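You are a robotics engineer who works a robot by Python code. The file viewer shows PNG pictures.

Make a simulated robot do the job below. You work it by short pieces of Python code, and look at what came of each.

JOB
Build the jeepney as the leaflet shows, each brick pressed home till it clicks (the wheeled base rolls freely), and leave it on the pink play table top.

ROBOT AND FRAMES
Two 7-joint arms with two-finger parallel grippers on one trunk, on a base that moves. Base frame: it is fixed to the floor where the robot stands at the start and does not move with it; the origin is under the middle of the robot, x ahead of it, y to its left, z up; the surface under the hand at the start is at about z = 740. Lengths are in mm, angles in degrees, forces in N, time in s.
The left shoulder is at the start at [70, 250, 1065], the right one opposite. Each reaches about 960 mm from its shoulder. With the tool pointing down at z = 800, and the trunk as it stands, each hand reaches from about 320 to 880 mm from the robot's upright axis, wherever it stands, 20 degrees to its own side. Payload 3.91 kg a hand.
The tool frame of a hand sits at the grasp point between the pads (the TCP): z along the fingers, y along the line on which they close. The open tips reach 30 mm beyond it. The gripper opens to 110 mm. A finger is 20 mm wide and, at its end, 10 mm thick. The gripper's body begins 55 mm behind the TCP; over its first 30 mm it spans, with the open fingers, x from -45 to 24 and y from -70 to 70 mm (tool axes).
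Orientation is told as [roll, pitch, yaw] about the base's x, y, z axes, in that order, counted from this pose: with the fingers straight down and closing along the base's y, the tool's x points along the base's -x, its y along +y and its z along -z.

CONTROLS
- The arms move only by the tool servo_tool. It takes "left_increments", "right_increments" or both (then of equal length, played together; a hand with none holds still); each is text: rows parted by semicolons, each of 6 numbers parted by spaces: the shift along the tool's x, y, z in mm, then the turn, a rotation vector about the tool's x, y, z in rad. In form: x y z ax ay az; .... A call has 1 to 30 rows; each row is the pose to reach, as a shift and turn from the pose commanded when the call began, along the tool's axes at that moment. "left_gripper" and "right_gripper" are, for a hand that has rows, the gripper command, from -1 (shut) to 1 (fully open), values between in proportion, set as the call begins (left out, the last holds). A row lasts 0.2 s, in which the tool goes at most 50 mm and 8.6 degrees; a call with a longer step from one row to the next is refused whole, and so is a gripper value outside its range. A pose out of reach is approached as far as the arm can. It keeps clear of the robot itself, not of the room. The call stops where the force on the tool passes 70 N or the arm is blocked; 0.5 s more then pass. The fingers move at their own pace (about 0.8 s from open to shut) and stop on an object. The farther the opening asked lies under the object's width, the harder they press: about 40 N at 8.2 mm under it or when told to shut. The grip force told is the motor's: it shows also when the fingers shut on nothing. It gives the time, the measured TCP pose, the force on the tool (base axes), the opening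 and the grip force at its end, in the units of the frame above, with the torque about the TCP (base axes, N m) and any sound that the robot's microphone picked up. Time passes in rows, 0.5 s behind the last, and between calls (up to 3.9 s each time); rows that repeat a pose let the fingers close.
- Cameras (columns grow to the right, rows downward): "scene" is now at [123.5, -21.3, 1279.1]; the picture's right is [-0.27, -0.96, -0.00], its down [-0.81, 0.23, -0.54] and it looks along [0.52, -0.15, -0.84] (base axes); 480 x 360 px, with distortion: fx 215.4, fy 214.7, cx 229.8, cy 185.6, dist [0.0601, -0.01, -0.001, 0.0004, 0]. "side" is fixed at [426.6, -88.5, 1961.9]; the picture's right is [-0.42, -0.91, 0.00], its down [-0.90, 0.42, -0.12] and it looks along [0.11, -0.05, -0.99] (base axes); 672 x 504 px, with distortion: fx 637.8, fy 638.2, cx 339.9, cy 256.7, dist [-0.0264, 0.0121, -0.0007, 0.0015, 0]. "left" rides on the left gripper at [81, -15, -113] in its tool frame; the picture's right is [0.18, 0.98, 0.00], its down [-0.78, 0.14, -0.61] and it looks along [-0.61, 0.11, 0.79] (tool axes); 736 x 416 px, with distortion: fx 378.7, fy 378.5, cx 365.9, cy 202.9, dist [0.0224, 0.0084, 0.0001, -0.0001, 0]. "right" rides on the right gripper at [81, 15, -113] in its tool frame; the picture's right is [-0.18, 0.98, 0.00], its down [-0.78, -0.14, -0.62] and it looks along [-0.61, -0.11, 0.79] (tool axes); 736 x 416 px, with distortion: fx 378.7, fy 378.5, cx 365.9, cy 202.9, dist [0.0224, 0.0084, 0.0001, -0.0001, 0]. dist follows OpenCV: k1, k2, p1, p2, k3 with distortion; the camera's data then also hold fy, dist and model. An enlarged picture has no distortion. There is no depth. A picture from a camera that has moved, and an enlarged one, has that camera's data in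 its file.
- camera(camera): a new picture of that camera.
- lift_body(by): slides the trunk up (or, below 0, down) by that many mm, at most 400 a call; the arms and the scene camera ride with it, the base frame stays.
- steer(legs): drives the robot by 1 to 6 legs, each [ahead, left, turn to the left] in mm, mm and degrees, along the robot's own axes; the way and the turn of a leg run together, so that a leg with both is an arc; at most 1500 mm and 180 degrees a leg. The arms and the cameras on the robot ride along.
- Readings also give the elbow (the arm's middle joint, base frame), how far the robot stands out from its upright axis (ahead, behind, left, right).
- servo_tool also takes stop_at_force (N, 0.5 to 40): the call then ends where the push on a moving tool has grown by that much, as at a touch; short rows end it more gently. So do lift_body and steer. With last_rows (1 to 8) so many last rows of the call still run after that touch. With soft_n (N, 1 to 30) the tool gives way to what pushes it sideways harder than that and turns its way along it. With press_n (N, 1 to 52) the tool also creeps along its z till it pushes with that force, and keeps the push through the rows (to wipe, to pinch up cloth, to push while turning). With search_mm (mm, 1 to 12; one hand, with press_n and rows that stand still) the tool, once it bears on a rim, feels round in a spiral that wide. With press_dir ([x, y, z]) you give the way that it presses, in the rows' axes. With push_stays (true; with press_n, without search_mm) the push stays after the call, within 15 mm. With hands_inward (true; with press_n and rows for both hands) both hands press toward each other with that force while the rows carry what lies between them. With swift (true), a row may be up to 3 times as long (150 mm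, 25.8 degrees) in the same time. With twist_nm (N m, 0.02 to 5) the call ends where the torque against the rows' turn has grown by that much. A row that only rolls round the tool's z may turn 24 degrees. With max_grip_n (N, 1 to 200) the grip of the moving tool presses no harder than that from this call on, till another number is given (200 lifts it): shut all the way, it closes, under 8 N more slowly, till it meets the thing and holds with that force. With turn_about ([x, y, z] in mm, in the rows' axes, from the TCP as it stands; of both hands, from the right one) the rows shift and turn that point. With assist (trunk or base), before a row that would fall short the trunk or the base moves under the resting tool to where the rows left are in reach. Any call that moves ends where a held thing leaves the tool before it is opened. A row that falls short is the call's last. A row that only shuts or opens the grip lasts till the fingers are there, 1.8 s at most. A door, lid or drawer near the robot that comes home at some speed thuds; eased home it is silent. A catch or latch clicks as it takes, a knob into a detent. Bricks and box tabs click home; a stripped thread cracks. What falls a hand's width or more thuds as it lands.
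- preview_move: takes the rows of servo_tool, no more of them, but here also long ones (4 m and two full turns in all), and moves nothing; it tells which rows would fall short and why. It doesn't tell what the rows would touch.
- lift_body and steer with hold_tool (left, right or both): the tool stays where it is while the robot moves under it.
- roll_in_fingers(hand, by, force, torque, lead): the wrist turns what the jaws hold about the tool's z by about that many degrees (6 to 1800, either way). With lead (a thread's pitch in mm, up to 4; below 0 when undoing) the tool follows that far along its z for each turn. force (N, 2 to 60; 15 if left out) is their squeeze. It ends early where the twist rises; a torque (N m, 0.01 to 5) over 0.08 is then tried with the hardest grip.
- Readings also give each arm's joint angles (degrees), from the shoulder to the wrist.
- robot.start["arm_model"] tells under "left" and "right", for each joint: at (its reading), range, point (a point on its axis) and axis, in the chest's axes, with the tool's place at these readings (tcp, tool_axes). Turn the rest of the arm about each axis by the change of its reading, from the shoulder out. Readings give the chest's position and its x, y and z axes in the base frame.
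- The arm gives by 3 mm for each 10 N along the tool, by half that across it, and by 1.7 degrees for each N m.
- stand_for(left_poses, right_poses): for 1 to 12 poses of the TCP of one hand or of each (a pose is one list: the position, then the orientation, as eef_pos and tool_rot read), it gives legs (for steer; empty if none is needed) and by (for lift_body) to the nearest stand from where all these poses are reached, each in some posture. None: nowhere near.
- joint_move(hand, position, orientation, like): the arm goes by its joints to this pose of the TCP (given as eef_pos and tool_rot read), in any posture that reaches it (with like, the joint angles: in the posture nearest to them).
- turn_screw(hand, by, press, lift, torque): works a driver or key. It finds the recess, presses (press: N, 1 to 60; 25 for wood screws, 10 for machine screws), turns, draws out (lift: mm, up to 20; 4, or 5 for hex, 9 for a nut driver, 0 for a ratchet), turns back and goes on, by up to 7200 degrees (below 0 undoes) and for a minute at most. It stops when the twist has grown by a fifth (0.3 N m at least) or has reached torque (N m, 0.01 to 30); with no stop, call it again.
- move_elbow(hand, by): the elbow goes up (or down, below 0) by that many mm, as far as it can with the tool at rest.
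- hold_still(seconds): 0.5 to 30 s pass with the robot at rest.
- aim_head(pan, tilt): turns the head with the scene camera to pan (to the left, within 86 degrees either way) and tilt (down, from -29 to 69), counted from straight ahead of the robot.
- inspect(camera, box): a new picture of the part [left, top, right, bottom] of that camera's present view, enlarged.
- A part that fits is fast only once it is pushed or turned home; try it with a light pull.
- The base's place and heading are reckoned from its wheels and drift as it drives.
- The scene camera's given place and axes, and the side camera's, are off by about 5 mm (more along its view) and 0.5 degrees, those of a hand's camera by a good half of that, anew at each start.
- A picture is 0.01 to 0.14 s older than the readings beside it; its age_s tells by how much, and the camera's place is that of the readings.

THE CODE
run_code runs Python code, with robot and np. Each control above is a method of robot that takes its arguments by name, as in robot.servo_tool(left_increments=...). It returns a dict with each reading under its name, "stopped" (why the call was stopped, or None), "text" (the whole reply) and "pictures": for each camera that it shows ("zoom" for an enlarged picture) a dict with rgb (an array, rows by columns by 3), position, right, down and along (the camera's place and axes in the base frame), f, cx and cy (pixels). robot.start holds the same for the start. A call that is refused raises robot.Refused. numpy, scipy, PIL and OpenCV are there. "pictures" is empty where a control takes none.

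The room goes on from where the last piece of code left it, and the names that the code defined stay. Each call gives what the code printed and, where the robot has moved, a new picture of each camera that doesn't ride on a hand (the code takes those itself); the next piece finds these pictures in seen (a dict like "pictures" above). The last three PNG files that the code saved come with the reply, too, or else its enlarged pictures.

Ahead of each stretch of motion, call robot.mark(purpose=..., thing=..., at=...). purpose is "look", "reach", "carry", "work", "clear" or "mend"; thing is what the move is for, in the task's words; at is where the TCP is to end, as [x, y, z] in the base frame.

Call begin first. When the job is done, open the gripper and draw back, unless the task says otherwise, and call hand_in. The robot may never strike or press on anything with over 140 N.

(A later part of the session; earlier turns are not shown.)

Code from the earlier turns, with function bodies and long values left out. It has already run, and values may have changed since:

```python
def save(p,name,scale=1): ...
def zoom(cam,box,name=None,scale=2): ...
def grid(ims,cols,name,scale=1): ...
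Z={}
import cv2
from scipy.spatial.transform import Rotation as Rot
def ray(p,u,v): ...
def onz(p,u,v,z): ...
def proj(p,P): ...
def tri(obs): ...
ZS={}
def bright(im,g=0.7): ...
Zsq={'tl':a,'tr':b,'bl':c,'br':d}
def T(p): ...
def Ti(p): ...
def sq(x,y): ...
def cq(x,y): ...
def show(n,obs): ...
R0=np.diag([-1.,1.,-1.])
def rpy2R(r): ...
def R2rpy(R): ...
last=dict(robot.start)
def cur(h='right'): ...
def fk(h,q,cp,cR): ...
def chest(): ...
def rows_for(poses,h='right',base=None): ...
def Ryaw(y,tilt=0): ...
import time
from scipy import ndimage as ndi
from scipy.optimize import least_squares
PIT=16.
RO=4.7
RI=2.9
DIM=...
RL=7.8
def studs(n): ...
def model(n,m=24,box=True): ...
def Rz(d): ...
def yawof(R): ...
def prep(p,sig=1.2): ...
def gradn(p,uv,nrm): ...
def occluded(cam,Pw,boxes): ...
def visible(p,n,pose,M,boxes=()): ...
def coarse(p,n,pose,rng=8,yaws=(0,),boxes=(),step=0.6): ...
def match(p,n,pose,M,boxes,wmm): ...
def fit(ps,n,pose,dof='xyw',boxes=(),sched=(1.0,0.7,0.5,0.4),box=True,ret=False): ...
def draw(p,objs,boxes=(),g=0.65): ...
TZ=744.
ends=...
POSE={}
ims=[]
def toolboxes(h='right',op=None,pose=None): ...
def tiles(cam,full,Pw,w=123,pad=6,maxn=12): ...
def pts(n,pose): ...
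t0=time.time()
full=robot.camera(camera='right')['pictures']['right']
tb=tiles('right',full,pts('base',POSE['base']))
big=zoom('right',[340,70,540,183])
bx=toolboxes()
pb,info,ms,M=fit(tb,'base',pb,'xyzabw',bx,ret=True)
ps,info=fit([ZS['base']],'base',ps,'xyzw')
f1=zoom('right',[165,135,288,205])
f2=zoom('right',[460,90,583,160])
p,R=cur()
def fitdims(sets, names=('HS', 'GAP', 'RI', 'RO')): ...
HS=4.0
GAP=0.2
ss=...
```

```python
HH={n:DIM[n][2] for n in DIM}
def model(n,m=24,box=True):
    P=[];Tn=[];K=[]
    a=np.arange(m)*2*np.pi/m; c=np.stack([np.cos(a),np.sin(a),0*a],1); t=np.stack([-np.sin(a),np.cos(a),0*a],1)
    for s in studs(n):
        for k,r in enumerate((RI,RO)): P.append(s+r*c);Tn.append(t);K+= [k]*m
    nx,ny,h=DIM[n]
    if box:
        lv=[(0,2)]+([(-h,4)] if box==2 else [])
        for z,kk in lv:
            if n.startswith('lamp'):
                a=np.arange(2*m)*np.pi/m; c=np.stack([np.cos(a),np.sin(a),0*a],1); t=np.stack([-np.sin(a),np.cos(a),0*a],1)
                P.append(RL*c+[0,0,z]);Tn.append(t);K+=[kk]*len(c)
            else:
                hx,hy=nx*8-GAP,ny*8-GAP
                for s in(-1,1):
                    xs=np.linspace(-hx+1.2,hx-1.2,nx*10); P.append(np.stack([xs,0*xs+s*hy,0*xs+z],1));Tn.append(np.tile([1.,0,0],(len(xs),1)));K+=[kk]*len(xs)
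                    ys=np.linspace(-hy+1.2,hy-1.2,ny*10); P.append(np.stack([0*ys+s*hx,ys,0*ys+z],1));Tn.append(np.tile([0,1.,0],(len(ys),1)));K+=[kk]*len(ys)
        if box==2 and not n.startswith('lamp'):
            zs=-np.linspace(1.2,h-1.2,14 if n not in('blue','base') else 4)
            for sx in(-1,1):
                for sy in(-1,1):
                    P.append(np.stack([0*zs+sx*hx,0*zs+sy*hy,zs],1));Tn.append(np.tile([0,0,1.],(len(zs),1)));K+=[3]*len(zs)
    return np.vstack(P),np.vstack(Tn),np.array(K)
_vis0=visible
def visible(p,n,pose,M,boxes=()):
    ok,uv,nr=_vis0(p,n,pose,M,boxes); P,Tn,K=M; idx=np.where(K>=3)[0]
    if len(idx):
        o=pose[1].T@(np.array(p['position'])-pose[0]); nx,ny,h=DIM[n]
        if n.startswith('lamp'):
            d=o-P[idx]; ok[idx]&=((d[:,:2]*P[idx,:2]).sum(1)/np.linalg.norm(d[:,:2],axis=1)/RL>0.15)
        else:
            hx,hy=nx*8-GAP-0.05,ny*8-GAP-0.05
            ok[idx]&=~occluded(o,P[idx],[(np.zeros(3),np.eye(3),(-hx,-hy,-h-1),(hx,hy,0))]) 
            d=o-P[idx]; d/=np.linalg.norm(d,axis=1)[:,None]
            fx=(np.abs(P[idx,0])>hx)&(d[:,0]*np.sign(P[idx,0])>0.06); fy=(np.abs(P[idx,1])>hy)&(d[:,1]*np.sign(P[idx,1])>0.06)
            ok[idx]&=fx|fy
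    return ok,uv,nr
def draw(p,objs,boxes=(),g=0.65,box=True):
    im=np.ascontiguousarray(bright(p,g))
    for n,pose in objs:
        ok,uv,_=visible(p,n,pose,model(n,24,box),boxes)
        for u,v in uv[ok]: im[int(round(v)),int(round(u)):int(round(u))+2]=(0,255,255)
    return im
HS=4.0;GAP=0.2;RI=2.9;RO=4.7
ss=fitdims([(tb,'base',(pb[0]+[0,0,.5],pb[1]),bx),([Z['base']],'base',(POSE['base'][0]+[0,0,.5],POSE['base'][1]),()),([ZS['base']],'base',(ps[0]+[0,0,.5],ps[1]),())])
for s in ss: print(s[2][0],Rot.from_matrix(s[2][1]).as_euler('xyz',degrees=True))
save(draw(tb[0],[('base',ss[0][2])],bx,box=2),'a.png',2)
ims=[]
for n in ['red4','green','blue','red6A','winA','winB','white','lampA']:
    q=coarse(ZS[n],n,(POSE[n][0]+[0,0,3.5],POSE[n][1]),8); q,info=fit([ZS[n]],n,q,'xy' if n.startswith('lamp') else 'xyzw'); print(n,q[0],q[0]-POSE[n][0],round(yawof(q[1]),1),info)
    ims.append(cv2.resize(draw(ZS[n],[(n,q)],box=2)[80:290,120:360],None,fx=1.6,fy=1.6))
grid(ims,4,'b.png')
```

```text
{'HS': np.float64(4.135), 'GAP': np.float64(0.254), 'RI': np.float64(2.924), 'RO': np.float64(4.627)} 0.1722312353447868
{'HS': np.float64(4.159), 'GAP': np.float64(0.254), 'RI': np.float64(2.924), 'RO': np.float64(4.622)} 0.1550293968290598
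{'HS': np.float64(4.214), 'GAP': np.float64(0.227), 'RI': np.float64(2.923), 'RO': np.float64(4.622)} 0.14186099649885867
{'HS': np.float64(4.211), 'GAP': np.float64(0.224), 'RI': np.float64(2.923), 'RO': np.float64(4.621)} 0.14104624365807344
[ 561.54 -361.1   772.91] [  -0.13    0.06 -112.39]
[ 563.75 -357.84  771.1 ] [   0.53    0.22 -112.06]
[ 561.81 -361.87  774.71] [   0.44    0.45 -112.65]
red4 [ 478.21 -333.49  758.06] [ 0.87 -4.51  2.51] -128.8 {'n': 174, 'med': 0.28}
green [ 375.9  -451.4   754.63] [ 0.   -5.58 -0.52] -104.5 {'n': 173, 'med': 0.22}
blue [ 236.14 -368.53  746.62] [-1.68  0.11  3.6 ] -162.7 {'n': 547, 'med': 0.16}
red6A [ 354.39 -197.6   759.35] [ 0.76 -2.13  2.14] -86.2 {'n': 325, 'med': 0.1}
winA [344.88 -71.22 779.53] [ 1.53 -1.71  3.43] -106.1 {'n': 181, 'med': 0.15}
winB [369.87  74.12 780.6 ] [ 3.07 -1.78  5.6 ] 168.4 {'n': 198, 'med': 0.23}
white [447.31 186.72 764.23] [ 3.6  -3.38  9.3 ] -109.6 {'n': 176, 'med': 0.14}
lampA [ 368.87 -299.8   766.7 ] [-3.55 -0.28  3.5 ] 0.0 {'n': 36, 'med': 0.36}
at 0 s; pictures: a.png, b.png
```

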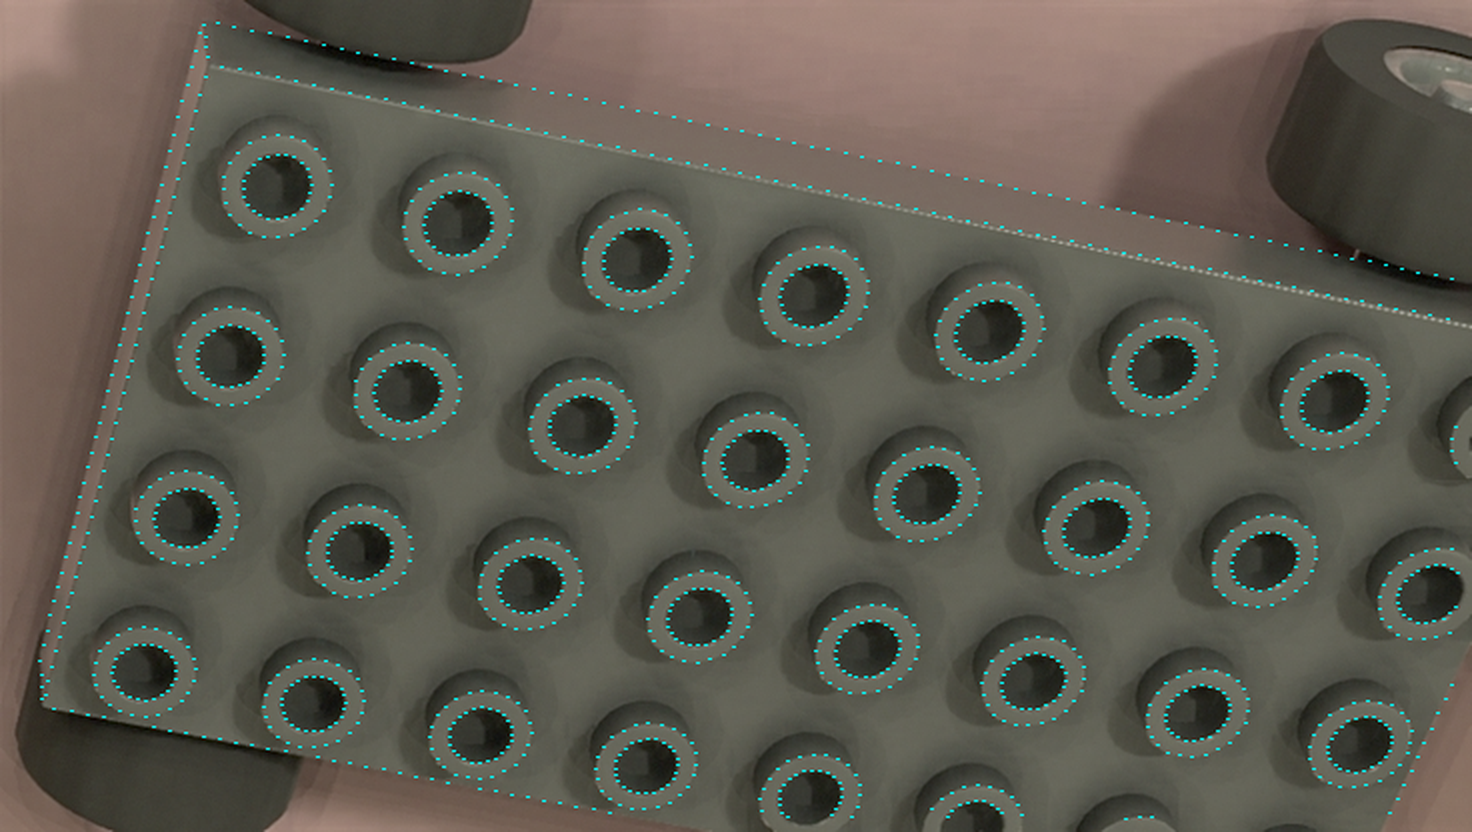

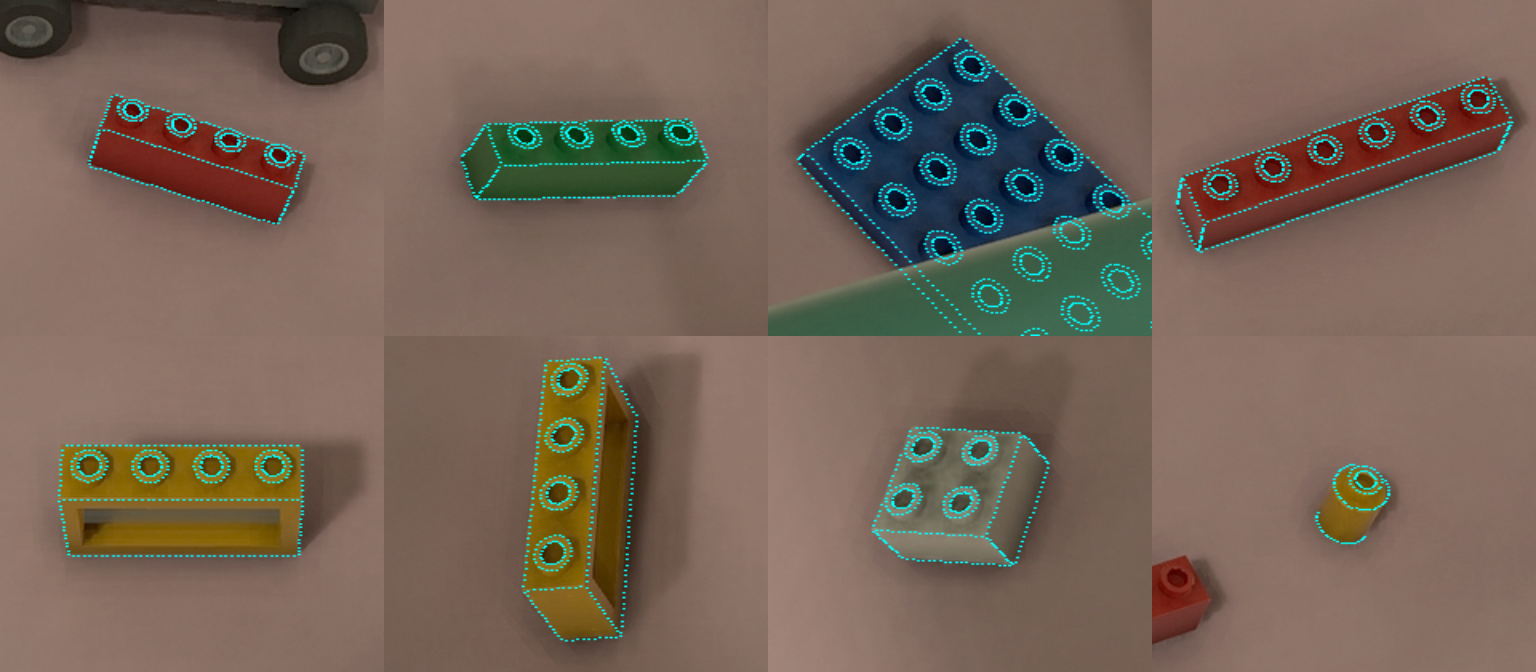

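```python
TZ=739.5; GAP=0.2; HS=4.2
POSE['base']=(ss[0][2][0].copy(),Rz(yawof(ss[0][2][1])))
for n in POSE:
    if n!='base':
        q=POSE[n]; 
        if n.startswith('lamp'):
            o=np.array(Z[n]['position']); d=q[0]-o; pp=o+d*(736.8+19.2-o[2])/d[2]
        else: pp=q[0]
        POSE[n]=(np.array([pp[0]-0.5,pp[1]-2.5,TZ+DIM[n][2]]),Rz(yawof(q[1])-0.4))
        print(n,POSE[n][0],round(yawof(POSE[n][1]),1))
def quad(a,b,c,d,n=30):
    s=np.linspace(0,1,n); a,b,c,d=map(np.array,(a,b,c,d))
    return np.array([Ti((1-u)*((1-v)*a+v*b)+u*((1-v)*d+v*c)) for u in s for v in s])
from scipy.spatial import cKDTree
OBS={'leaf':quad((421,46,742),(478,460,742),(624,436,1012),(570,26,1010),45),
     'nbleaf':quad((629,-382,803),(620,-800,803),(780,-800,1075),(790,-382,1075),40),
     'nbtab':quad((200,-363,805),(845,-363,805),(845,-900,805),(200,-900,805),50),
     'basket':quad((240,-390,900),(520,-390,900),(520,-800,900),(240,-800,900),30),
     'wall':quad((856,-600,740),(856,700,740),(856,700,1400),(856,-600,1400),110)}
KD={k:cKDTree(v) for k,v in OBS.items()}
def elbow_for(S,W,sw):
    d=W-S; L=np.linalg.norm(d); u=d/L; a=(400.5**2-370.6**2+L*L)/(2*L)
    if abs(a)>400.5: return None
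    r=np.sqrt(400.5**2-a*a); side=np.cross(u,[0,0,1.]); side/=np.linalg.norm(side); up=np.cross(side,u)
    return S+a*u+r*(np.cos(np.radians(sw))*side+np.sin(np.radians(sw))*up)
def swivel(S,E,W):
    u=(W-S)/np.linalg.norm(W-S); side=np.cross(u,[0,0,1.]); side/=np.linalg.norm(side); up=np.cross(side,u); return np.degrees(np.arctan2((E-S)@up,(E-S)@side))
def spheres(S,E,p,R,op=40):
    W=p-190*R[:,2]; out=[(E,58),(W,58)]
    out+=[(S+(E-S)*t,52) for t in np.linspace(0,1,12)]+[(E+(W-E)*t,44) for t in np.linspace(0,1,14)]
    out+=[(p+R@np.array(v,float),r) for v,r in [((0,0,-135),45),((83,15,-118),24),((45,8,-140),15)]]
    out+=[(p+R@np.array([x,y,z],float),12) for x in(-35,14) for y in(-58,-20,20,58) for z in(-65,-100)]
    out+=[(p+R@np.array([0,s*(op/2+6),z],float),11) for s in(-1,1) for z in(20,0,-20,-40)]
    return out
def clear(S,E,p,R):
    sp=spheres(S,E,p,R); C=np.array([s[0] for s in sp]); r=np.array([s[1] for s in sp])
    d={k:(t.query(C)[0]-r).min() for k,t in KD.items()}; k=min(d,key=d.get); return k,round(d[k])
def shoulder(x,y,hd,dz): return np.array([x,y,1065+dz])+Rz(hd)@np.array([73,-250,0])
p,R=cur(); print('swivel now',swivel(shoulder(-2,1,0,0),np.array(last['right_elbow']),p-190*R[:,2]))
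def table(st,L):
    S=shoulder(*st); print('stand',st,'shoulder(table)',T(S))
    for n,p,R in L:
        p=np.array(p,float); W=p-190*R[:,2]; s=''
        for sw in(-30,-10,10,30,50,70,90):
            E=elbow_for(S,W,sw); s+=' %4d:%-12s'%(sw,'out' if E is None else '%s %d'%clear(S,E,p,R))
        print('%-7s L=%3d'%(n,np.linalg.norm(W-S)),s)
L1=[('white',[445,186,776],Ryaw(-19)),('mid',Ti([390,40,850]),Ryaw(-19)),('car',[544,-405,808],Ryaw(-22)),('lampB',[640,-568,775],Ryaw(-22,18)),('red6A',[354,-197,776],Ryaw(-86)),('carx',[567,-346,808],Ryaw(-112))]
L2=[('red6B',[755,-59,776],Ryaw(-133)),('wind',[840,109,790],Ryaw(-112)),('carx',[567,-346,808],Ryaw(-112)),('winB',[368,74,785],Ryaw(-11)),('blue',[237,-369,771],Ryaw(-162))]
for dz in (0,100,160): table((0,0,0,dz),L1+L2[:2])
for st in [(110,130,10,160),(150,110,15,160),(170,100,15,200)]: print(T([st[0],st[1],0])); table(st,L2)
```

```text
red4 [ 476.84 -331.48  758.7 ] -128.7
green [ 375.39 -448.31  758.7 ] -103.9
lampA [ 371.59 -303.29  758.7 ] -0.4
lampB [ 648.48 -573.38  758.7 ] -0.4
blue [ 237.32 -371.14  745.9 ] -162.4
red6A [ 353.13 -197.97  758.7 ] -85.8
red6B [755.91 -59.6  758.7 ] -133.0
winA [342.84 -72.01 777.9 ] -105.7
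winB [366.3  73.4 777.9] 168.4
white [443.21 187.6  758.7 ] -109.4
wind [840.67 109.18 777.9 ] -111.7
swivel now -17.98089411879643
stand (0, 0, 0, 0) shoulder(table) [ 160.62 -205.01 1065.  ]
white   L=581   -30:leaf -2       -10:leaf 0         10:leaf 29        30:leaf 98        50:leaf 98        70:leaf 98        90:leaf 98     
mid     L=336   -30:nbtab 59      -10:leaf 62        10:leaf 62        30:leaf 62        50:leaf 62        70:leaf 62        90:leaf 62     
car     L=500   -30:basket -49    -10:basket 20      10:basket 107     30:nbtab 136      50:nbtab 136      70:nbtab 136      90:nbtab 136   
lampB   L=601   -30:basket -46    -10:basket 8       10:nbtab 20       30:nbtab 20       50:nbtab 20       70:nbtab 20       90:nbtab 20    
red6A   L=302   -30:nbtab -26     -10:basket -13     10:leaf 46        30:leaf 46        50:leaf 46        70:leaf 46        90:leaf 46     
carx    L=507   -30:basket -47    -10:basket 21      10:leaf 103       30:leaf 103       50:leaf 103       70:leaf 103       90:leaf 103    
red6B   L=715   -30:leaf 2        -10:leaf -2        10:leaf -9        30:leaf 2         50:leaf 11        70:leaf 10        90:leaf 4      
wind    L=851   -30:out           -10:out            10:out            30:out            50:out            70:out            90:out         
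stand (0, 0, 0, 100) shoulder(table) [ 160.62 -205.01 1165.  ]
white   L=606   -30:leaf 40       -10:leaf 35        10:leaf 65        30:leaf 98        50:leaf 98        70:leaf 98        90:leaf 98     
mid     L=358   -30:basket 33     -10:leaf 62        10:leaf 62        30:leaf 62        50:leaf 62        70:leaf 62        90:leaf 62     
car     L=523   -30:basket -17    -10:basket 70      10:basket 133     30:nbtab 136      50:nbtab 136      70:nbtab 136      90:nbtab 136   
lampB   L=627   -30:basket -9     -10:nbtab 20       10:nbtab 20       30:nbtab 20       50:nbtab 20       70:nbtab 20       90:nbtab 20    
red6A   L=348   -30:basket -51    -10:basket 40      10:leaf 46        30:leaf 46        50:leaf 46        70:leaf 46        90:leaf 46     
carx    L=530   -30:basket -16    -10:basket 71      10:leaf 103       30:leaf 103       50:leaf 103       70:leaf 103       90:leaf 103    
red6B   L=735   -30:leaf -34      -10:leaf -28       10:leaf -4        30:leaf 11        50:leaf 17        70:leaf 17        90:leaf 10     
wind    L=866   -30:out           -10:out            10:out            30:out            50:out            70:out            90:out         
stand (0, 0, 0, 160) shoulder(table) [ 160.62 -205.01 1225.  ]
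white   L=628   -30:leaf 69       -10:leaf 62        10:leaf 93        30:leaf 98        50:leaf 98        70:leaf 98        90:leaf 98     
mid     L=383   -30:basket 43     -10:leaf 62        10:leaf 62        30:leaf 62        50:leaf 62        70:leaf 62        90:leaf 62     
car     L=545   -30:basket 21     -10:basket 98      10:nbtab 136      30:nbtab 136      50:nbtab 136      70:nbtab 136      90:nbtab 136   
lampB   L=650   -30:nbtab 20      -10:nbtab 20       10:nbtab 20       30:nbtab 20       50:nbtab 20       70:nbtab 20       90:nbtab 20    
red6A   L=385   -30:basket -6     -10:leaf 46        10:leaf 46        30:leaf 46        50:leaf 46        70:leaf 46        90:leaf 46     
carx    L=552   -30:basket 23     -10:basket 102     10:leaf 103       30:leaf 103       50:leaf 103       70:leaf 103       90:leaf 103    
red6B   L=754   -30:leaf -34      -10:leaf -18       10:leaf -3        30:leaf 7         50:leaf 11        70:leaf 12        90:leaf 8      
wind    L=881   -30:out           -10:out            10:out            30:out            50:out            70:out            90:out         
[ 53.86 161.55   0.  ]
stand (110, 130, 10, 160) shoulder(table) [ 247.64  -12.45 1225.  ]
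red6B   L=591   -30:leaf 10       -10:leaf 29        10:leaf 61        30:wall 62        50:wall 62        70:wall 62        90:leaf 61     
wind    L=695   -30:leaf -50      -10:leaf 7         10:leaf 45        30:wall 47        50:wall 47        70:wall 47        90:leaf 40     
carx    L=476   -30:basket 51     -10:basket 101     10:leaf 103       30:leaf 103       50:leaf 103       70:leaf 103       90:leaf 103    
winB    L=338   -30:leaf 30       -10:leaf -19       10:leaf 33        30:leaf 89        50:leaf 107       70:leaf 107       90:leaf 107    
blue    L=374   -30:nbtab 40      -10:nbtab 40       10:nbtab 40       30:nbtab 40       50:nbtab 40       70:nbtab 40       90:nbtab 40    
[ 98.42 157.84   0.  ]
stand (150, 110, 15, 160) shoulder(table) [ 306.63    1.38 1225.  ]
red6B   L=539   -30:leaf 39       -10:leaf 59        10:wall 62        30:wall 62        50:wall 62        70:wall 62        90:wall 62     
wind    L=645   -30:leaf -22      -10:leaf 34        10:wall 47        30:wall 47        50:wall 47        70:wall 47        90:wall 47     
carx    L=430   -30:basket 52     -10:basket 97      10:leaf 103       30:leaf 103       50:leaf 103       70:leaf 103       90:leaf 103    
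winB    L=322   -30:leaf -39      -10:leaf -32       10:leaf 26        30:leaf 86        50:leaf 107       70:leaf 107       90:leaf 107    
blue    L=371   -30:nbtab 40      -10:nbtab 40       10:nbtab 40       30:nbtab 40       50:nbtab 40       70:nbtab 40       90:nbtab 40    
[120.71 155.98   0.  ]
stand (170, 100, 15, 200) shoulder(table) [ 328.92   -0.47 1265.  ]
red6B   L=543   -30:leaf 36       -10:wall 62        10:wall 62        30:wall 62        50:wall 62        70:wall 62        90:wall 62     
wind    L=648   -30:leaf -1       -10:wall 47        10:wall 47        30:wall 47        50:wall 47        70:wall 47        90:wall 47     
carx    L=435   -30:basket 75     -10:leaf 103       10:leaf 103       30:leaf 103       50:leaf 103       70:leaf 103       90:wall 102    
winB    L=355   -30:leaf -36      -10:leaf -14       10:leaf 39        30:leaf 98        50:leaf 107       70:leaf 107       90:leaf 107    
blue    L=397   -30:nbtab 40      -10:nbtab 40       10:nbtab 40       30:nbtab 40       50:nbtab 40       70:nbtab 40       90:nbtab 40
at 0 s; pictures: none, as the robot has not moved
```

```python
from scipy.interpolate import PchipInterpolator
def upd(r):
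    global last
    for k,v in r.items():
        if k not in('pictures',): last[k]=v
    return r
def brief(r,h='right'):
    p,R=cur(h); S=chest()[0]+chest()[1]@np.array([66.3,-248.7,0.9]); E=np.array(last['right_elbow'])
    extra={k:v for k,v in r.items() if k not in robot.start and k not in('pictures',)}
    print('t',last['time_s'],'stop',r.get('stopped'),'pos',p,'rot',last[h+'_tool_rot'],'F',last[h+'_contact_force'],'M',last[h+'_moment'],'op',last[h+'_opening'],'grip',last[h+'_grip_force'],extra)
    if h=='right': print('   q',last['right_joint angles'],'elbow',E,'sw %.0f'%swivel(S,E,p-190*R[:,2]),'chest z',chest()[0][2],'clear',clear(S,E,p,R))
def unwrap_rv(Rs):
    # yaw-pitch-roll of each pose, yaw kept in the right wrist's range
    E=np.array([R2rpy(R) for R in Rs]); E[:,2]=np.where(E[:,2]>60,E[:,2]-360,E[:,2]); return E
def plan(wps,vmax=44,wmax=7.6,h='right',nmin=2,acc=2.5):
    p0,R0_=cur(h); P=np.array([p0]+[np.array(w[0],float) for w in wps]); Rs=[R0_]+[w[1] for w in wps]
    E=unwrap_rv(Rs); seg=np.maximum(np.linalg.norm(np.diff(P,axis=0),axis=1)/vmax,np.linalg.norm(np.diff(E,axis=0),axis=1)/wmax)+1e-3
    s=np.r_[0,np.cumsum(seg)]; f=PchipInterpolator(s,np.c_[P,E]) if len(s)>2 else (lambda x:np.c_[P,E][0]+np.outer(x/s[-1],np.diff(np.c_[P,E],axis=0)[0]))
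    ss_=np.linspace(0,s[-1],600); D=f(ss_); c=np.r_[0,np.cumsum(np.maximum(np.linalg.norm(np.diff(D[:,:3],axis=0),axis=1)/vmax,np.linalg.norm(np.diff(D[:,3:],axis=0),axis=1)/wmax)+1e-9)]
    L=c[-1]; n=nmin
    while True:
        k=np.arange(n)+0.5; v=np.minimum(1,np.minimum(k,n-k)/acc+0.1)
        if v.sum()>=L or n>=90: break
        n+=1
    u=np.cumsum(v)/v.sum()*L; D=f(np.interp(u,c,ss_))
    return [(d[:3],rpy2R(d[3:])) for d in D]
def g_of(mm): return float(np.clip(mm/55-1,-1,1))
def pathclear(poses,sw=None):
    S=chest()[0]+chest()[1]@np.array([66.3,-248.7,0.9]); p,R=cur()
    sw=swivel(S,np.array(last['right_elbow']),p-190*R[:,2]) if sw is None else sw; out=[]
    for p,R in poses:
        E=elbow_for(S,p-190*R[:,2],sw); out.append(('out',-999) if E is None else clear(S,E,p,R))
    return min(out,key=lambda x:x[1])
def run(poses,op=None,h='right',**kw):
    for i in range(0,len(poses),30):
        a={h+'_increments':rows_for(poses[i:i+30],h)}
        if op is not None: a[h+'_gripper']=g_of(op)
        r=upd(robot.servo_tool(**a,**kw))
        if r.get('stopped'): break
    brief(r,h); return r
def check(poses):
    print(len(poses),'rows; clear',pathclear(poses),robot.preview_move(right_increments=rows_for(poses[:30]))['text'])
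hov=POSE['white'][0]+[0,0,52]
robot.mark(purpose='reach',thing='white 2x2 brick',at=[float(x) for x in hov])
r=upd(robot.lift_body(by=160,hold_tool='right')); print(r['text']); brief(r)
pl=plan([(Ti([400,30,915]),Ryaw(-12)),(hov,Ryaw(-19.4))]); check(pl)
for sw in(-30,-15,0,15,30): print(sw,pathclear(pl,sw))
```

```text
time_s: 3.1
left_eef_pos: [574.6, 68.2, 1197.6]
left_tool_rot: [0.1, 0.1, 0.1]
left_contact_force: [-0.6, -0.8, 1.0]
left_moment: [0.02, 0.01, 0.01]
left_opening: 110.1
left_grip_force: 0.0
left_joint angles: [109.3, 25.5, -91.4, 93.5, -72.2, 95.7, -111.2]
left_elbow: [417.4, 404.6, 1348.0]
right_eef_pos: [436.9, -418.9, 1028.6]
right_tool_rot: [0.1, 0.2, 0.1]
right_contact_force: [-0.1, 0.1, 0.2]
right_moment: [-0.03, -0.01, 0.01]
right_opening: 110.1
right_grip_force: 0.0
right_joint angles: [64.2, 81.9, -63.2, 123.5, -92.3, 92.9, -139.2]
right_elbow: [140.2, -642.6, 1203.4]
trunk travel left (down, up): [-660.0, 280.0]
robot x, y, heading: [-2.2, 1.2, -0.1]
stands out: [625.0, 290.0, 471.0, 721.0]
chest position: [4.0, -1.4, 1226.3]
chest axes: [[1.0, 0.0, -0.0034], [0.0, 1.0, 0.0012], [0.0034, -0.0012, 1.0]]
head pan, tilt: [-15.9, 57.2]
t 3.1 stop None pos [ 436.9 -418.9 1028.6] rot [0.1, 0.2, 0.1] F [-0.1, 0.1, 0.2] M [-0.03, -0.01, 0.01] op 110.1 grip 0.0 {}
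   q [64.2, 81.9, -63.2, 123.5, -92.3, 92.9, -139.2] elbow [ 140.2 -642.6 1203.4] sw -3 chest z 1226.3 clear ('basket', 173)
17 rows; clear ('leaf', 71) every row is in reach
-30 ('basket', 45)
-15 ('leaf', 62)
0 ('leaf', 77)
15 ('leaf', 82)
30 ('leaf', 82)
at 3 s; pictures: scene, side
```

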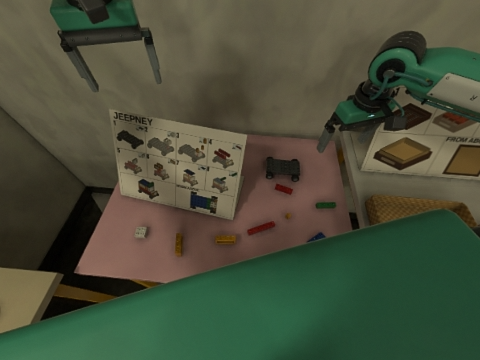

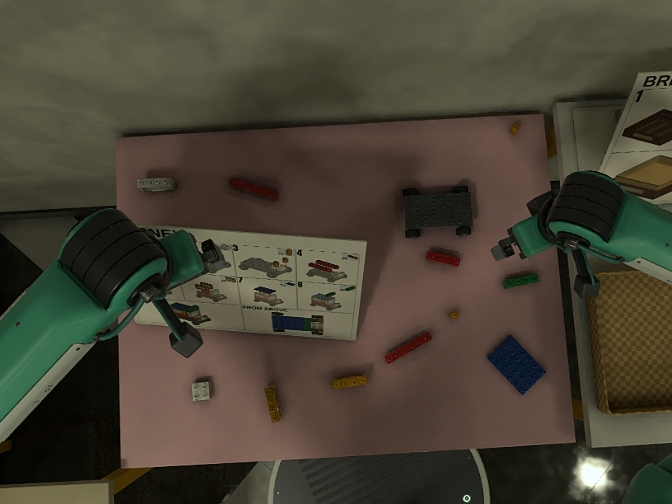

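```python
r=run(pl,op=58)
def look(h='right'): return robot.camera(camera=h)['pictures'][h]
def measure(n,pose,dof='xyzw',boxes=None,rng=7,box=2,w=123,maxn=12,full=None,name=None):
    full=look() if full is None else full; bx=toolboxes()+(boxes or [])
    Pw=model(n,12,box)[0]@pose[1].T+pose[0]
    if rng>0:
        uv=proj(full,Pw); m=rng*full['f']/np.linalg.norm(pose[0]-full['position'])+4
        lo=np.maximum(uv.min(0)-m,0); hi=np.minimum(uv.max(0)+m,[735,415]); big=zoom('right',[*lo,*hi])
        pose=coarse(big,n,pose,rng,boxes=bx,step=0.5); pose,info=fit([big],n,pose,dof.replace('a','').replace('b',''),bx,sched=(1.5,1.0,0.7,0.5),box=box)
    Pw=model(n,12,box)[0]@pose[1].T+pose[0]; Pw=Pw[~occluded(np.array(full['position']),Pw,bx)]
    ts=tiles('right',full,Pw,w=w,maxn=maxn)
    pose,info=fit(ts,n,pose,dof,bx,sched=(0.8,0.5,0.35,0.3,0.25),box=box)
    print(n,pose[0],'rpy',Rot.from_matrix(pose[1]).as_euler('xyz',degrees=True),info,len(ts),'tiles')
    if name: grid([draw(t,[(n,pose)],bx,box=box) for t in ts],2 if len(ts)<7 else 3,name,1 if len(ts)<7 else 0.7)
    return pose,ts
full=look(); save(bright(full),'a.png')
pw,ts=measure('white',POSE['white'],full=full,name='b.png')
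print(POSE['white'][0])
```

```text
t 7.4 stop None pos [443.3 189.1 810.1] rot [-0.1, -0.3, -19.4] F [-0.2, -0.5, -0.6] M [0.03, 0.02, -0.02] op 58.1 grip 0.0 {"right joints allow a turn about the tool's z of": [130.0, -100.0]}
   q [54.8, -7.3, -85.4, 80.4, -126.5, 92.4, -75.1] elbow [ 396.7 -177.9  997.3] sw -30 chest z 1225.6 clear ('leaf', 65)
white [442.62 186.19 759.03] rpy [   0.      0.   -109.31] {'n': 350, 'med': 0.38} 2 tiles
[443.21 187.6  758.7 ]
at 7 s; pictures: scene, side, a.png, b.png
```

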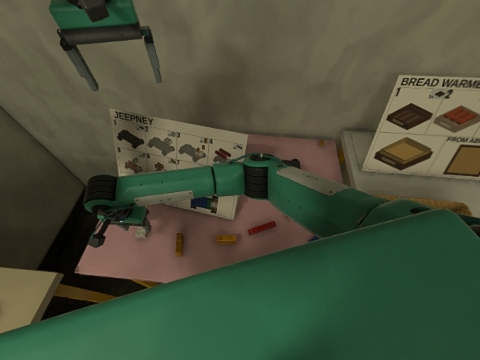

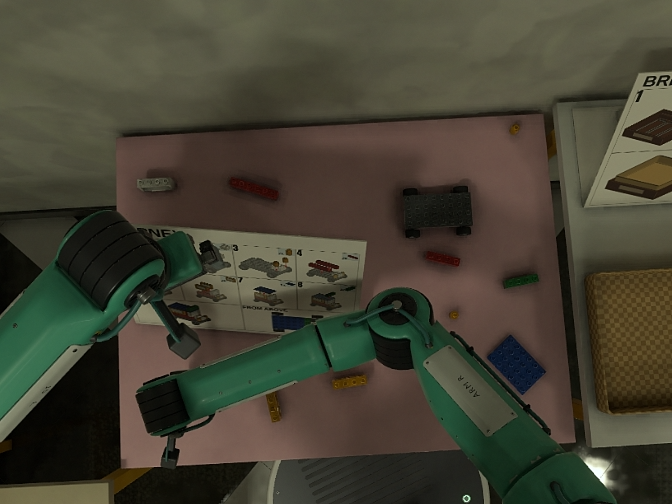

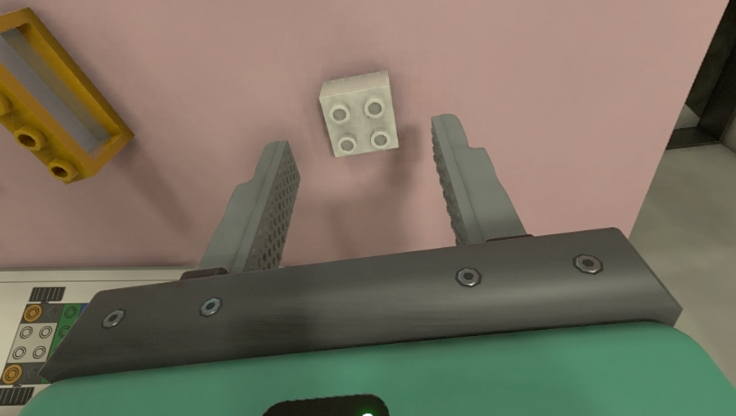

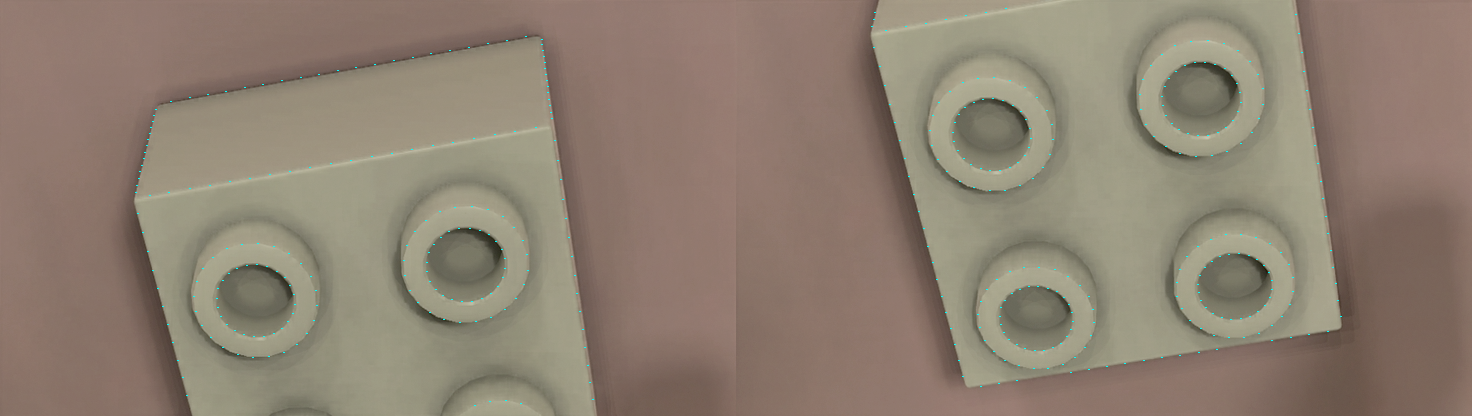

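```python
f3=zoom('right',[225,125,348,195]); f4=zoom('right',[390,100,513,170])
p,R=cur(); o=last['right_opening']/2; ims=[]
for f,s in((f3,-1),(f4,1)):
    im=np.ascontiguousarray(bright(f)); uv=proj(f,np.array([[10,s*o,10],[10,s*o,30],[-10,s*o,30],[-10,s*o,10]])@R.T+p); print(uv)
    cv2.polylines(im,[uv.round().astype(np.int32)],False,(0,255,255),1); ims.append(im)
grid(ims,2,'a.png')
cam_t=R.T@(np.array(f3['position'])-p); print(cam_t, R.T@f3['right'],R.T@f3['down'],R.T@f3['along'])
p0=np.array(robot.start['right_eef_pos']);Rs=rpy2R(robot.start['right_tool_rot']); print(Rs.T@(np.array(f1['position'])-p0),Rs.T@f1['right'],Rs.T@f1['down'],Rs.T@f1['along'])
print(repr(f3['position']),repr(f3['along'].tolist()),last['right_eef_pos'],last['right_tool_rot'])
```

```text
[[360.19 210.83]
 [408.06  59.41]
 [486.17 294.13]
 [450.09 457.64]]
[[313.24 211.28]
 [266.01  68.67]
 [284.96 323.2 ]
 [330.32 481.26]]
[  78.25   13.82 -111.04] [-0.18  0.98  0.  ] [-0.77 -0.14 -0.62] [-0.61 -0.11  0.79]
[  80.17   15.04 -112.69] [-0.18  0.98  0.  ] [-0.77 -0.14 -0.62] [-0.61 -0.11  0.79]
array([373.6, 228.5, 920.7]) [0.5397, -0.3079, -0.7835] [443.3, 189.1, 810.1] [-0.1, -0.3, -19.4]
at 7 s; pictures: a.png
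```

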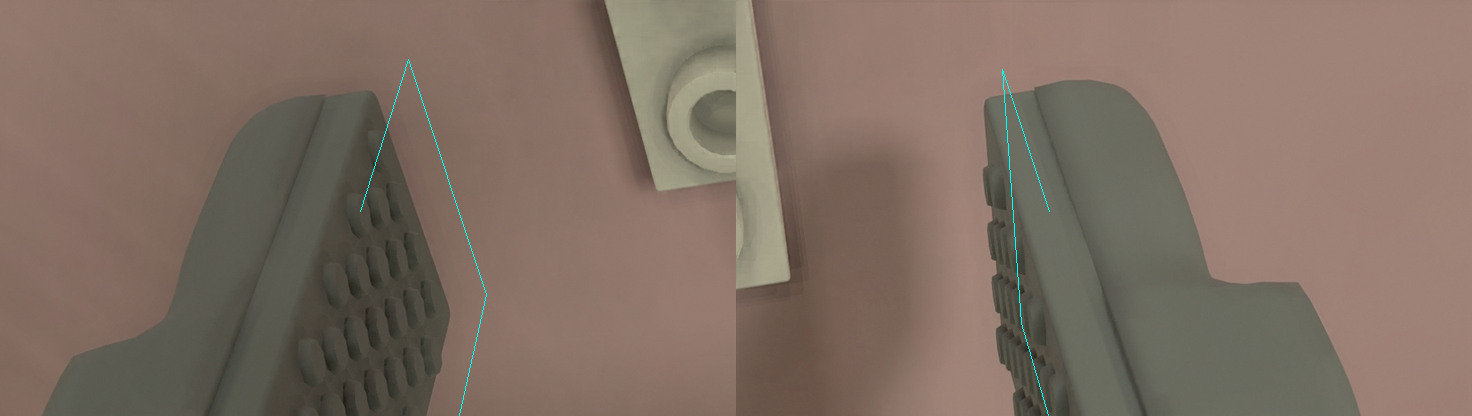

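```python
def camR(f): 
    M=np.array([f['right'],f['down'],f['along']]).T; U,_,Vt=np.linalg.svd(M); return U@Vt
Rtc_a=Rs.T@camR(f1); Rtc_b=R.T@camR(f3)
print('rot diff',Rot.from_matrix(Rtc_a@Rtc_b.T).as_rotvec(degrees=True))
RTC=Rot.from_matrix([Rtc_a,Rtc_b]).mean().as_matrix(); print(RTC.T.round(4).tolist())
obs=[(f1,55.05,-1,1,(380,88)),(f1,55.05,-1,-1,(479,303)),(f2,55.05,1,1,(229,93)),(f2,55.05,1,-1,(223,355)),(f3,29.05,-1,1,(373,91)),(f3,29.05,-1,-1,(451,313)),(f4,29.05,1,1,(249,98))]
def res(x,fix=None):
    out=[]
    for f,o,s,sx,uv in obs:
        X=RTC.T@(np.array([sx*x[4],s*(o+x[3]),30])-x[:3]); out+=[f['f']*X[0]/X[2]+f['cx']-uv[0],f['f']*X[1]/X[2]+f['cy']-uv[1]]
    return np.array(out)
rr=least_squares(res,[81,15,-113,0.5,10]); print(rr.x,rr.fun)
```

```text
rot diff [ 0.02 -0.07  0.26]
[[-0.1801, 0.9837, 0.0], [-0.7737, -0.1416, -0.6175], [-0.6074, -0.1112, 0.7866]]
[  80.35   16.3  -111.49    1.06    9.83] [-0.49  2.14  1.99  5.24  0.32 -2.24 -2.   -9.7  -0.15  1.04  0.77  4.59 -0.28 -0.24]
at 7 s; pictures: none, as the robot has not moved
```

```python
CT=rr.x[:3].copy()
def vcur(f):
    Rv=camR(f)@RTC.T; return np.array(f['position'])-Rv@CT, Rv
def v2r(f,p,R):
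    pv,Rv=vcur(f); pc,Rc=cur(); return pc+Rc@Rv.T@(np.array(p)-pv), Rc@Rv.T@R
_tb0=toolboxes
VC=[None]
def look(h='right'):
    f=robot.camera(camera=h)['pictures'][h]
    if h=='right': VC[0]=vcur(f)
    return f
def toolboxes(h='right',op=None,pose=None): return _tb0(h,op,VC[0] if pose is None else pose)
full=look(); print(VC[0][0],R2rpy(VC[0][1]),cur()[0])
def grasp(target,op_after=0,**kw):
    pl=plan([target],vmax=16,acc=1.5); r=run(pl,**kw)
    if r.get('stopped'): return r
    r=upd(robot.servo_tool(right_increments='0 0 0 0 0 0',right_gripper=-1)); brief(r); return r
tg=v2r(full,pw[0]+[0,0,17.3],Ryaw(yawof(pw[1])+90)); print(tg[0],R2rpy(tg[1]))
robot.mark(purpose='reach',thing='white 2x2 brick',at=[float(x) for x in tg[0]])
r=grasp(tg)
full=look(); save(bright(full),'a.png'); print(VC[0][0],R2rpy(VC[0][1]))
pw2,ts=measure('white',pw,dof='xyzabw',rng=2,full=full,name='b.png')
def inhand(pose): pv,Rv=VC[0]; return Rv.T@(pose[0]-pv), Rv.T@pose[1]
IH=inhand(pw2); print('in hand',IH[0],Rot.from_matrix(R0@IH[1]).as_euler('xyz',degrees=True))
```

```text
[444.49 186.25 809.61] [ -0.09  -0.26 -19.27] [443.3 189.1 810.1]
[441.44 189.03 776.82] [ -0.01  -0.04 -19.44]
t 8.5 stop None pos [441.2 188.7 777.9] rot [-0.3, 0.2, -19.4] F [0.8, 0.5, -1.2] M [0.01, -0.03, -0.01] op 58.1 grip 0.1 {"right joints allow a turn about the tool's z of": [130.0, -100.0]}
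   q [53.1, -7.5, -87.3, 77.3, -127.3, 89.2, -76.4] elbow [ 386.5 -177.8  988.7] sw -30 chest z 1225.6 clear ('leaf', 70)
t 9.8 stop None pos [441.5 189.1 778.1] rot [-0.1, 0.3, -19.4] F [0.0, -0.7, -0.1] M [0.02, -0.04, 0.0] op 30.4 grip 40.3 {'left_mean force': [-0.1, -0.26, 0.18], 'right_mean force': [-0.07, 0.16, 0.02], "right joints allow a turn about the tool's z of": [130.0, -100.0]}
   q [53.1, -7.5, -87.2, 77.3, -127.3, 88.9, -76.4] elbow [ 386.5 -177.8  988.7] sw -30 chest z 1225.6 clear ('leaf', 70)
[442.19 186.14 779.27] [ -0.     0.39 -19.35]
white [441.59 186.34 760.58] rpy [   0.5    -0.02 -109.86] {'n': 309, 'med': 0.44} 2 tiles
in hand [ 0.5  -0.01 18.7 ] [  0.89  -0.02 -90.51]
at 10 s; pictures: scene, side, a.png, b.png
```

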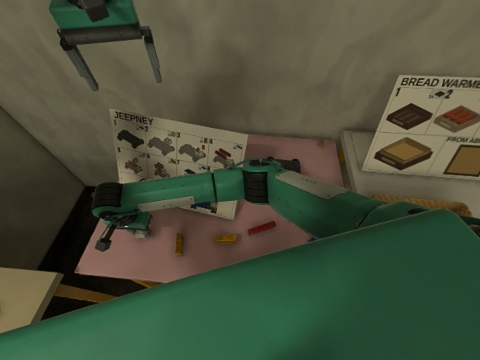

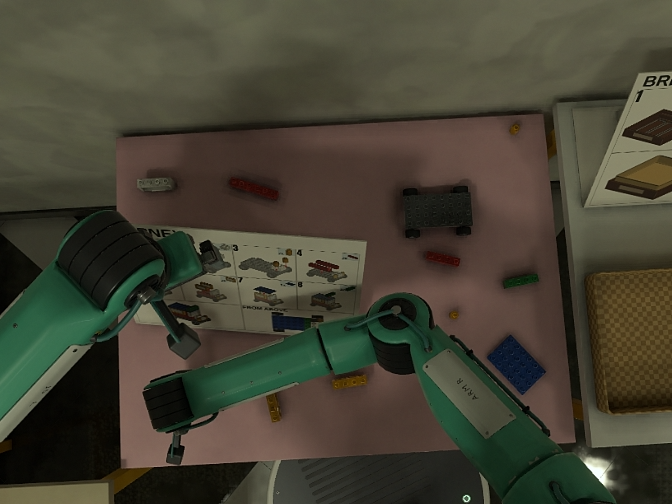

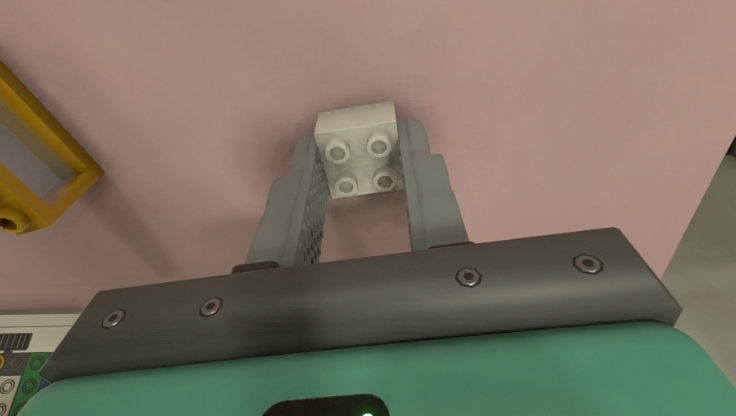

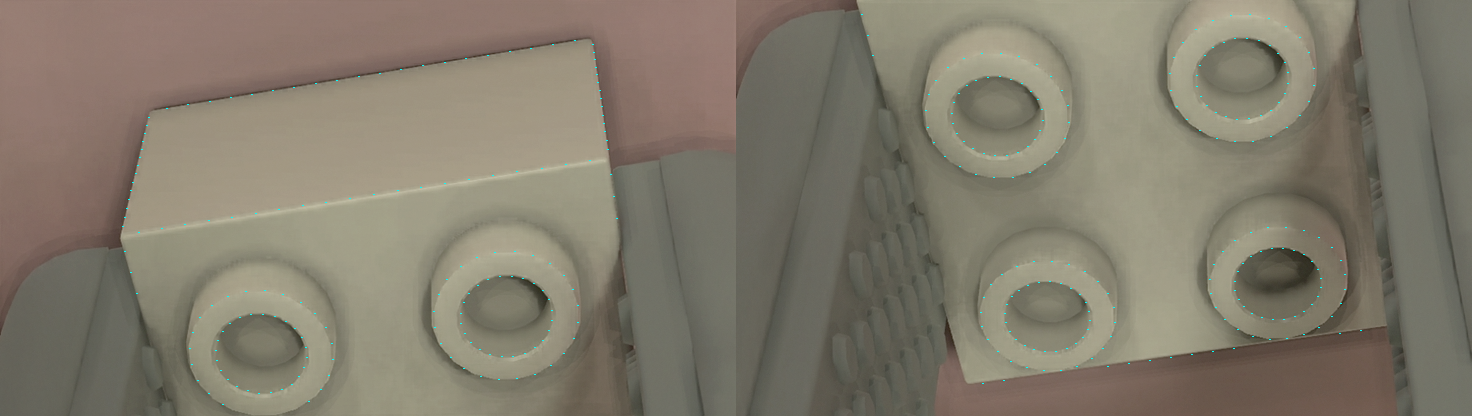

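```python
_zoom0=zoom
def fixcam(f,h='right'):
    p,R=cur(h); C=R@RTC; f['position']=p+R@CT; f['right'],f['down'],f['along']=C[:,0],C[:,1],C[:,2]; return f
def zoom(cam,box,name=None,scale=2):
    z=_zoom0(cam,box,name,scale); return fixcam(z) if cam=='right' else z
def look(h='right'):
    f=robot.camera(camera=h)['pictures'][h]
    if h=='right': fixcam(f); VC[0]=cur()
    return f
POSE['base']=(POSE['base'][0]+[-0.2,1.26,-1.0],POSE['base'][1])
b1=zoom('side',[552,250,672,430]); 
grid([bright(b1),bright(Zsq['br'])],2,'a.png')
print(b1['rgb'].shape)
```

```text
(506, 672, 3)
at 10 s; pictures: a.png
```

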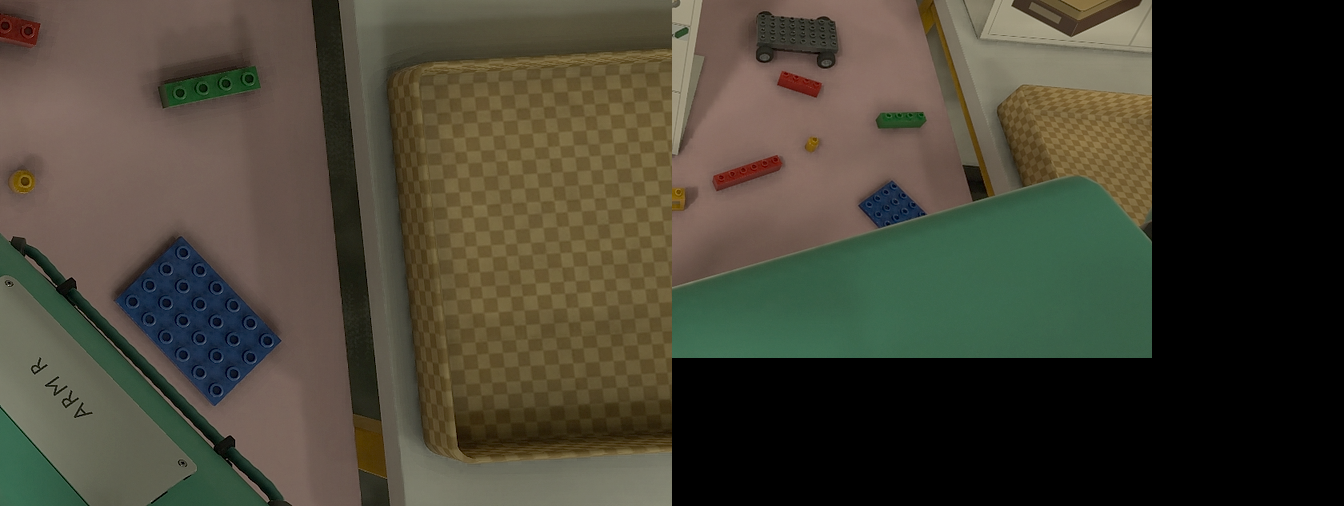

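```python
X=show('basket corner',[(b1,417,72),(Zsq['br'],352,86)])
print(T(onz(b1,462,458,X[2])))
bz=X[2]+8
OBS['basket']=quad((240,-390,bz),(520,-390,bz),(520,-800,bz),(240,-800,bz),30); KD['basket']=cKDTree(OBS['basket'])
SLOT={'white':(48,0,19.2,0),'lampA':(56,24,19.2,0),'lampB':(56,-24,19.2,0),'red6A':(-16,24,19.2,0),'red6B':(-16,-24,19.2,0),'wind':(24,0,57.6,90),'winA':(-32,24,57.6,0),'winB':(-32,-24,57.6,0),'blue':(-16,0,64.0,0),'green':(24,0,83.2,90)}
def slot(n,B=None,dz=0):
    B=POSE['base'] if B is None else B; u,v,z,y=SLOT[n]; return B[0]+B[1]@np.array([u,v,z+dz]), B[1]@Rz(y)
print('v=+24 side in table frame',T(slot('lampA')[0]),T(slot('lampB')[0]))
def tool_for(n,IH,B=None,dz=0,Rnear=None):
    ps,Rs_=slot(n,B,dz); nx,ny,_=DIM[n]; best=None
    for a in ((0,90,180,270) if nx==ny else (0,180)):
        Rt=Rs_@Rz(a)@IH[1].T; d=Rot.from_matrix(Rt@Rnear.T).magnitude()
        if best is None or d<best[0]: best=(d,ps-Rt@IH[0],Rt)
    return best[1],best[2]
hp,hR=tool_for('white',IH,dz=12,Rnear=Ryaw(-22)); hR=Ryaw(R2rpy(hR)[2]); print(hp,R2rpy(hR))
p,R=cur()
pl=plan([(p+[0,-5,45],R),(Ti([375,180,865]),R),(Ti([430,-20,885]),R),(hp+[-14,12,35],hR),(hp,hR)]); check(pl)
for sw in(-40,-30,-15,0,15,30): print(sw,pathclear(pl,sw))
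```

```text
basket corner base [ 330.9  -539.75  851.96] table [ 507.68 -378.27  851.96] [3.6, 3.6]
[ 272.72 -377.79  851.96]
v=+24 side in table frame [ 678.25 -181.89  791.11] [ 630.25 -181.39  791.11]
[ 543.79 -404.51  821.8 ] [  0.     0.   -21.87]
19 rows; clear ('leaf', 40) every row is in reach
-40 ('basket', 22)
-30 ('leaf', 40)
-15 ('leaf', 40)
0 ('leaf', 40)
15 ('leaf', 40)
30 ('leaf', 40)
at 10 s; pictures: scene, side
```

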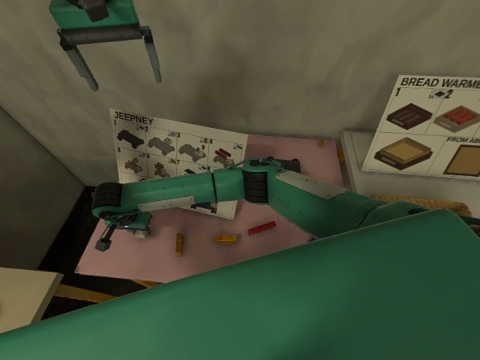

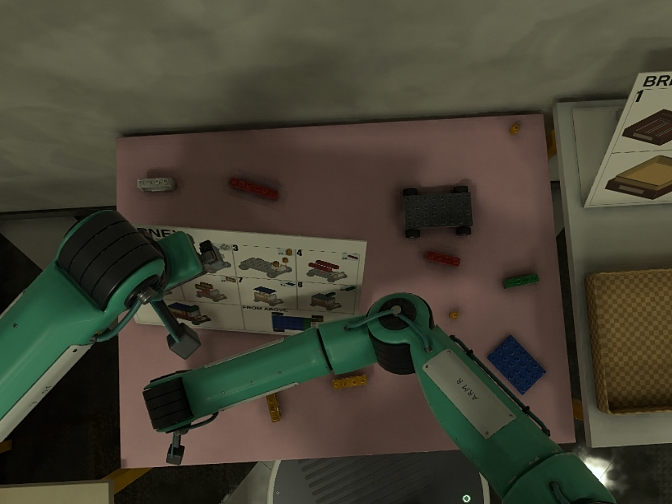

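```python
pl=plan([(p+[0,-5,45],R),(Ti([365,180,868]),R),(Ti([420,-35,890]),R),(hp+[-14,12,35],hR),(hp,hR)]); print(len(pl),pathclear(pl))
robot.mark(purpose='carry',thing='white 2x2 brick',at=[float(x) for x in hp])
r=run(pl)
def bbox(n,pose,m=0.8):
    nx,ny,h=DIM[n]; return (pose[0],pose[1],(-nx*8-m,-ny*8-m,-h-m),(nx*8+m,ny*8+m,HS*0.7))
def held(IH): p,R=cur(); return p+R@IH[0],R@IH[1]
full=look(); save(bright(full),'a.png')
ph,ts=measure('white',held(IH),dof='xyzabw',rng=1.5,full=full)
IH=inhand(ph); print('in hand',IH[0],Rot.from_matrix(R0@IH[1]).as_euler('xyz',degrees=True))
pb,ts=measure('base',POSE['base'],dof='xyzabw',boxes=[bbox('white',ph)],box=True,rng=5,w=160,full=full,name='b.png')
def rel(n,ph,B):
    ps,Rs_=slot(n,B); nx,ny,h=DIM[n]
    bot=ph[0]-h*ph[1][:,2]; d=B[1].T@(bot-(ps-h*B[1][:,2])); e=Rot.from_matrix(B[1].T@ph[1]).as_rotvec(degrees=True) 
    up=B[1].T@ph[1][:,2]; yw=(yawof(B[1].T@ph[1])+45)%90-45
    print('%s bottom rel. to its place (u,v,z)'%n,d,'lean(u,v) deg',np.degrees(up[:2]),'yaw %.2f'%yw); return d
rel('white',ph,pb)
```

```text
19 ('leaf', 56)
t 14.5 stop None pos [ 544.1 -403.4  822. ] rot [0.1, -0.2, -22.1] F [0.4, 0.7, -0.4] M [-0.02, -0.01, 0.01] op 30.3 grip 39.8 {"right joints allow a turn about the tool's z of": [300.0, -50.0]}
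   q [52.3, 62.1, -71.9, 97.9, -109.5, 76.5, -122.6] elbow [ 233.2 -595.5 1102.7] sw -2 chest z 1224.7 clear ('nbleaf', 139)
white [ 543.7  -403.21  803.37] rpy [   0.98    0.33 -112.27] {'n': 289, 'med': 0.42} 2 tiles
in hand [ 0.5  -0.01 18.63] [  0.78   0.23 -90.18]
base [ 561.93 -358.69  772.89] rpy [   0.05    0.12 -112.39] {'n': 1564, 'med': 0.22} 6 tiles
white bottom rel. to its place (u,v,z) [-0.03  0.44 11.38] lean(u,v) deg [ 0.21 -0.93] yaw 0.12
at 15 s; pictures: scene, side, a.png, b.png
```

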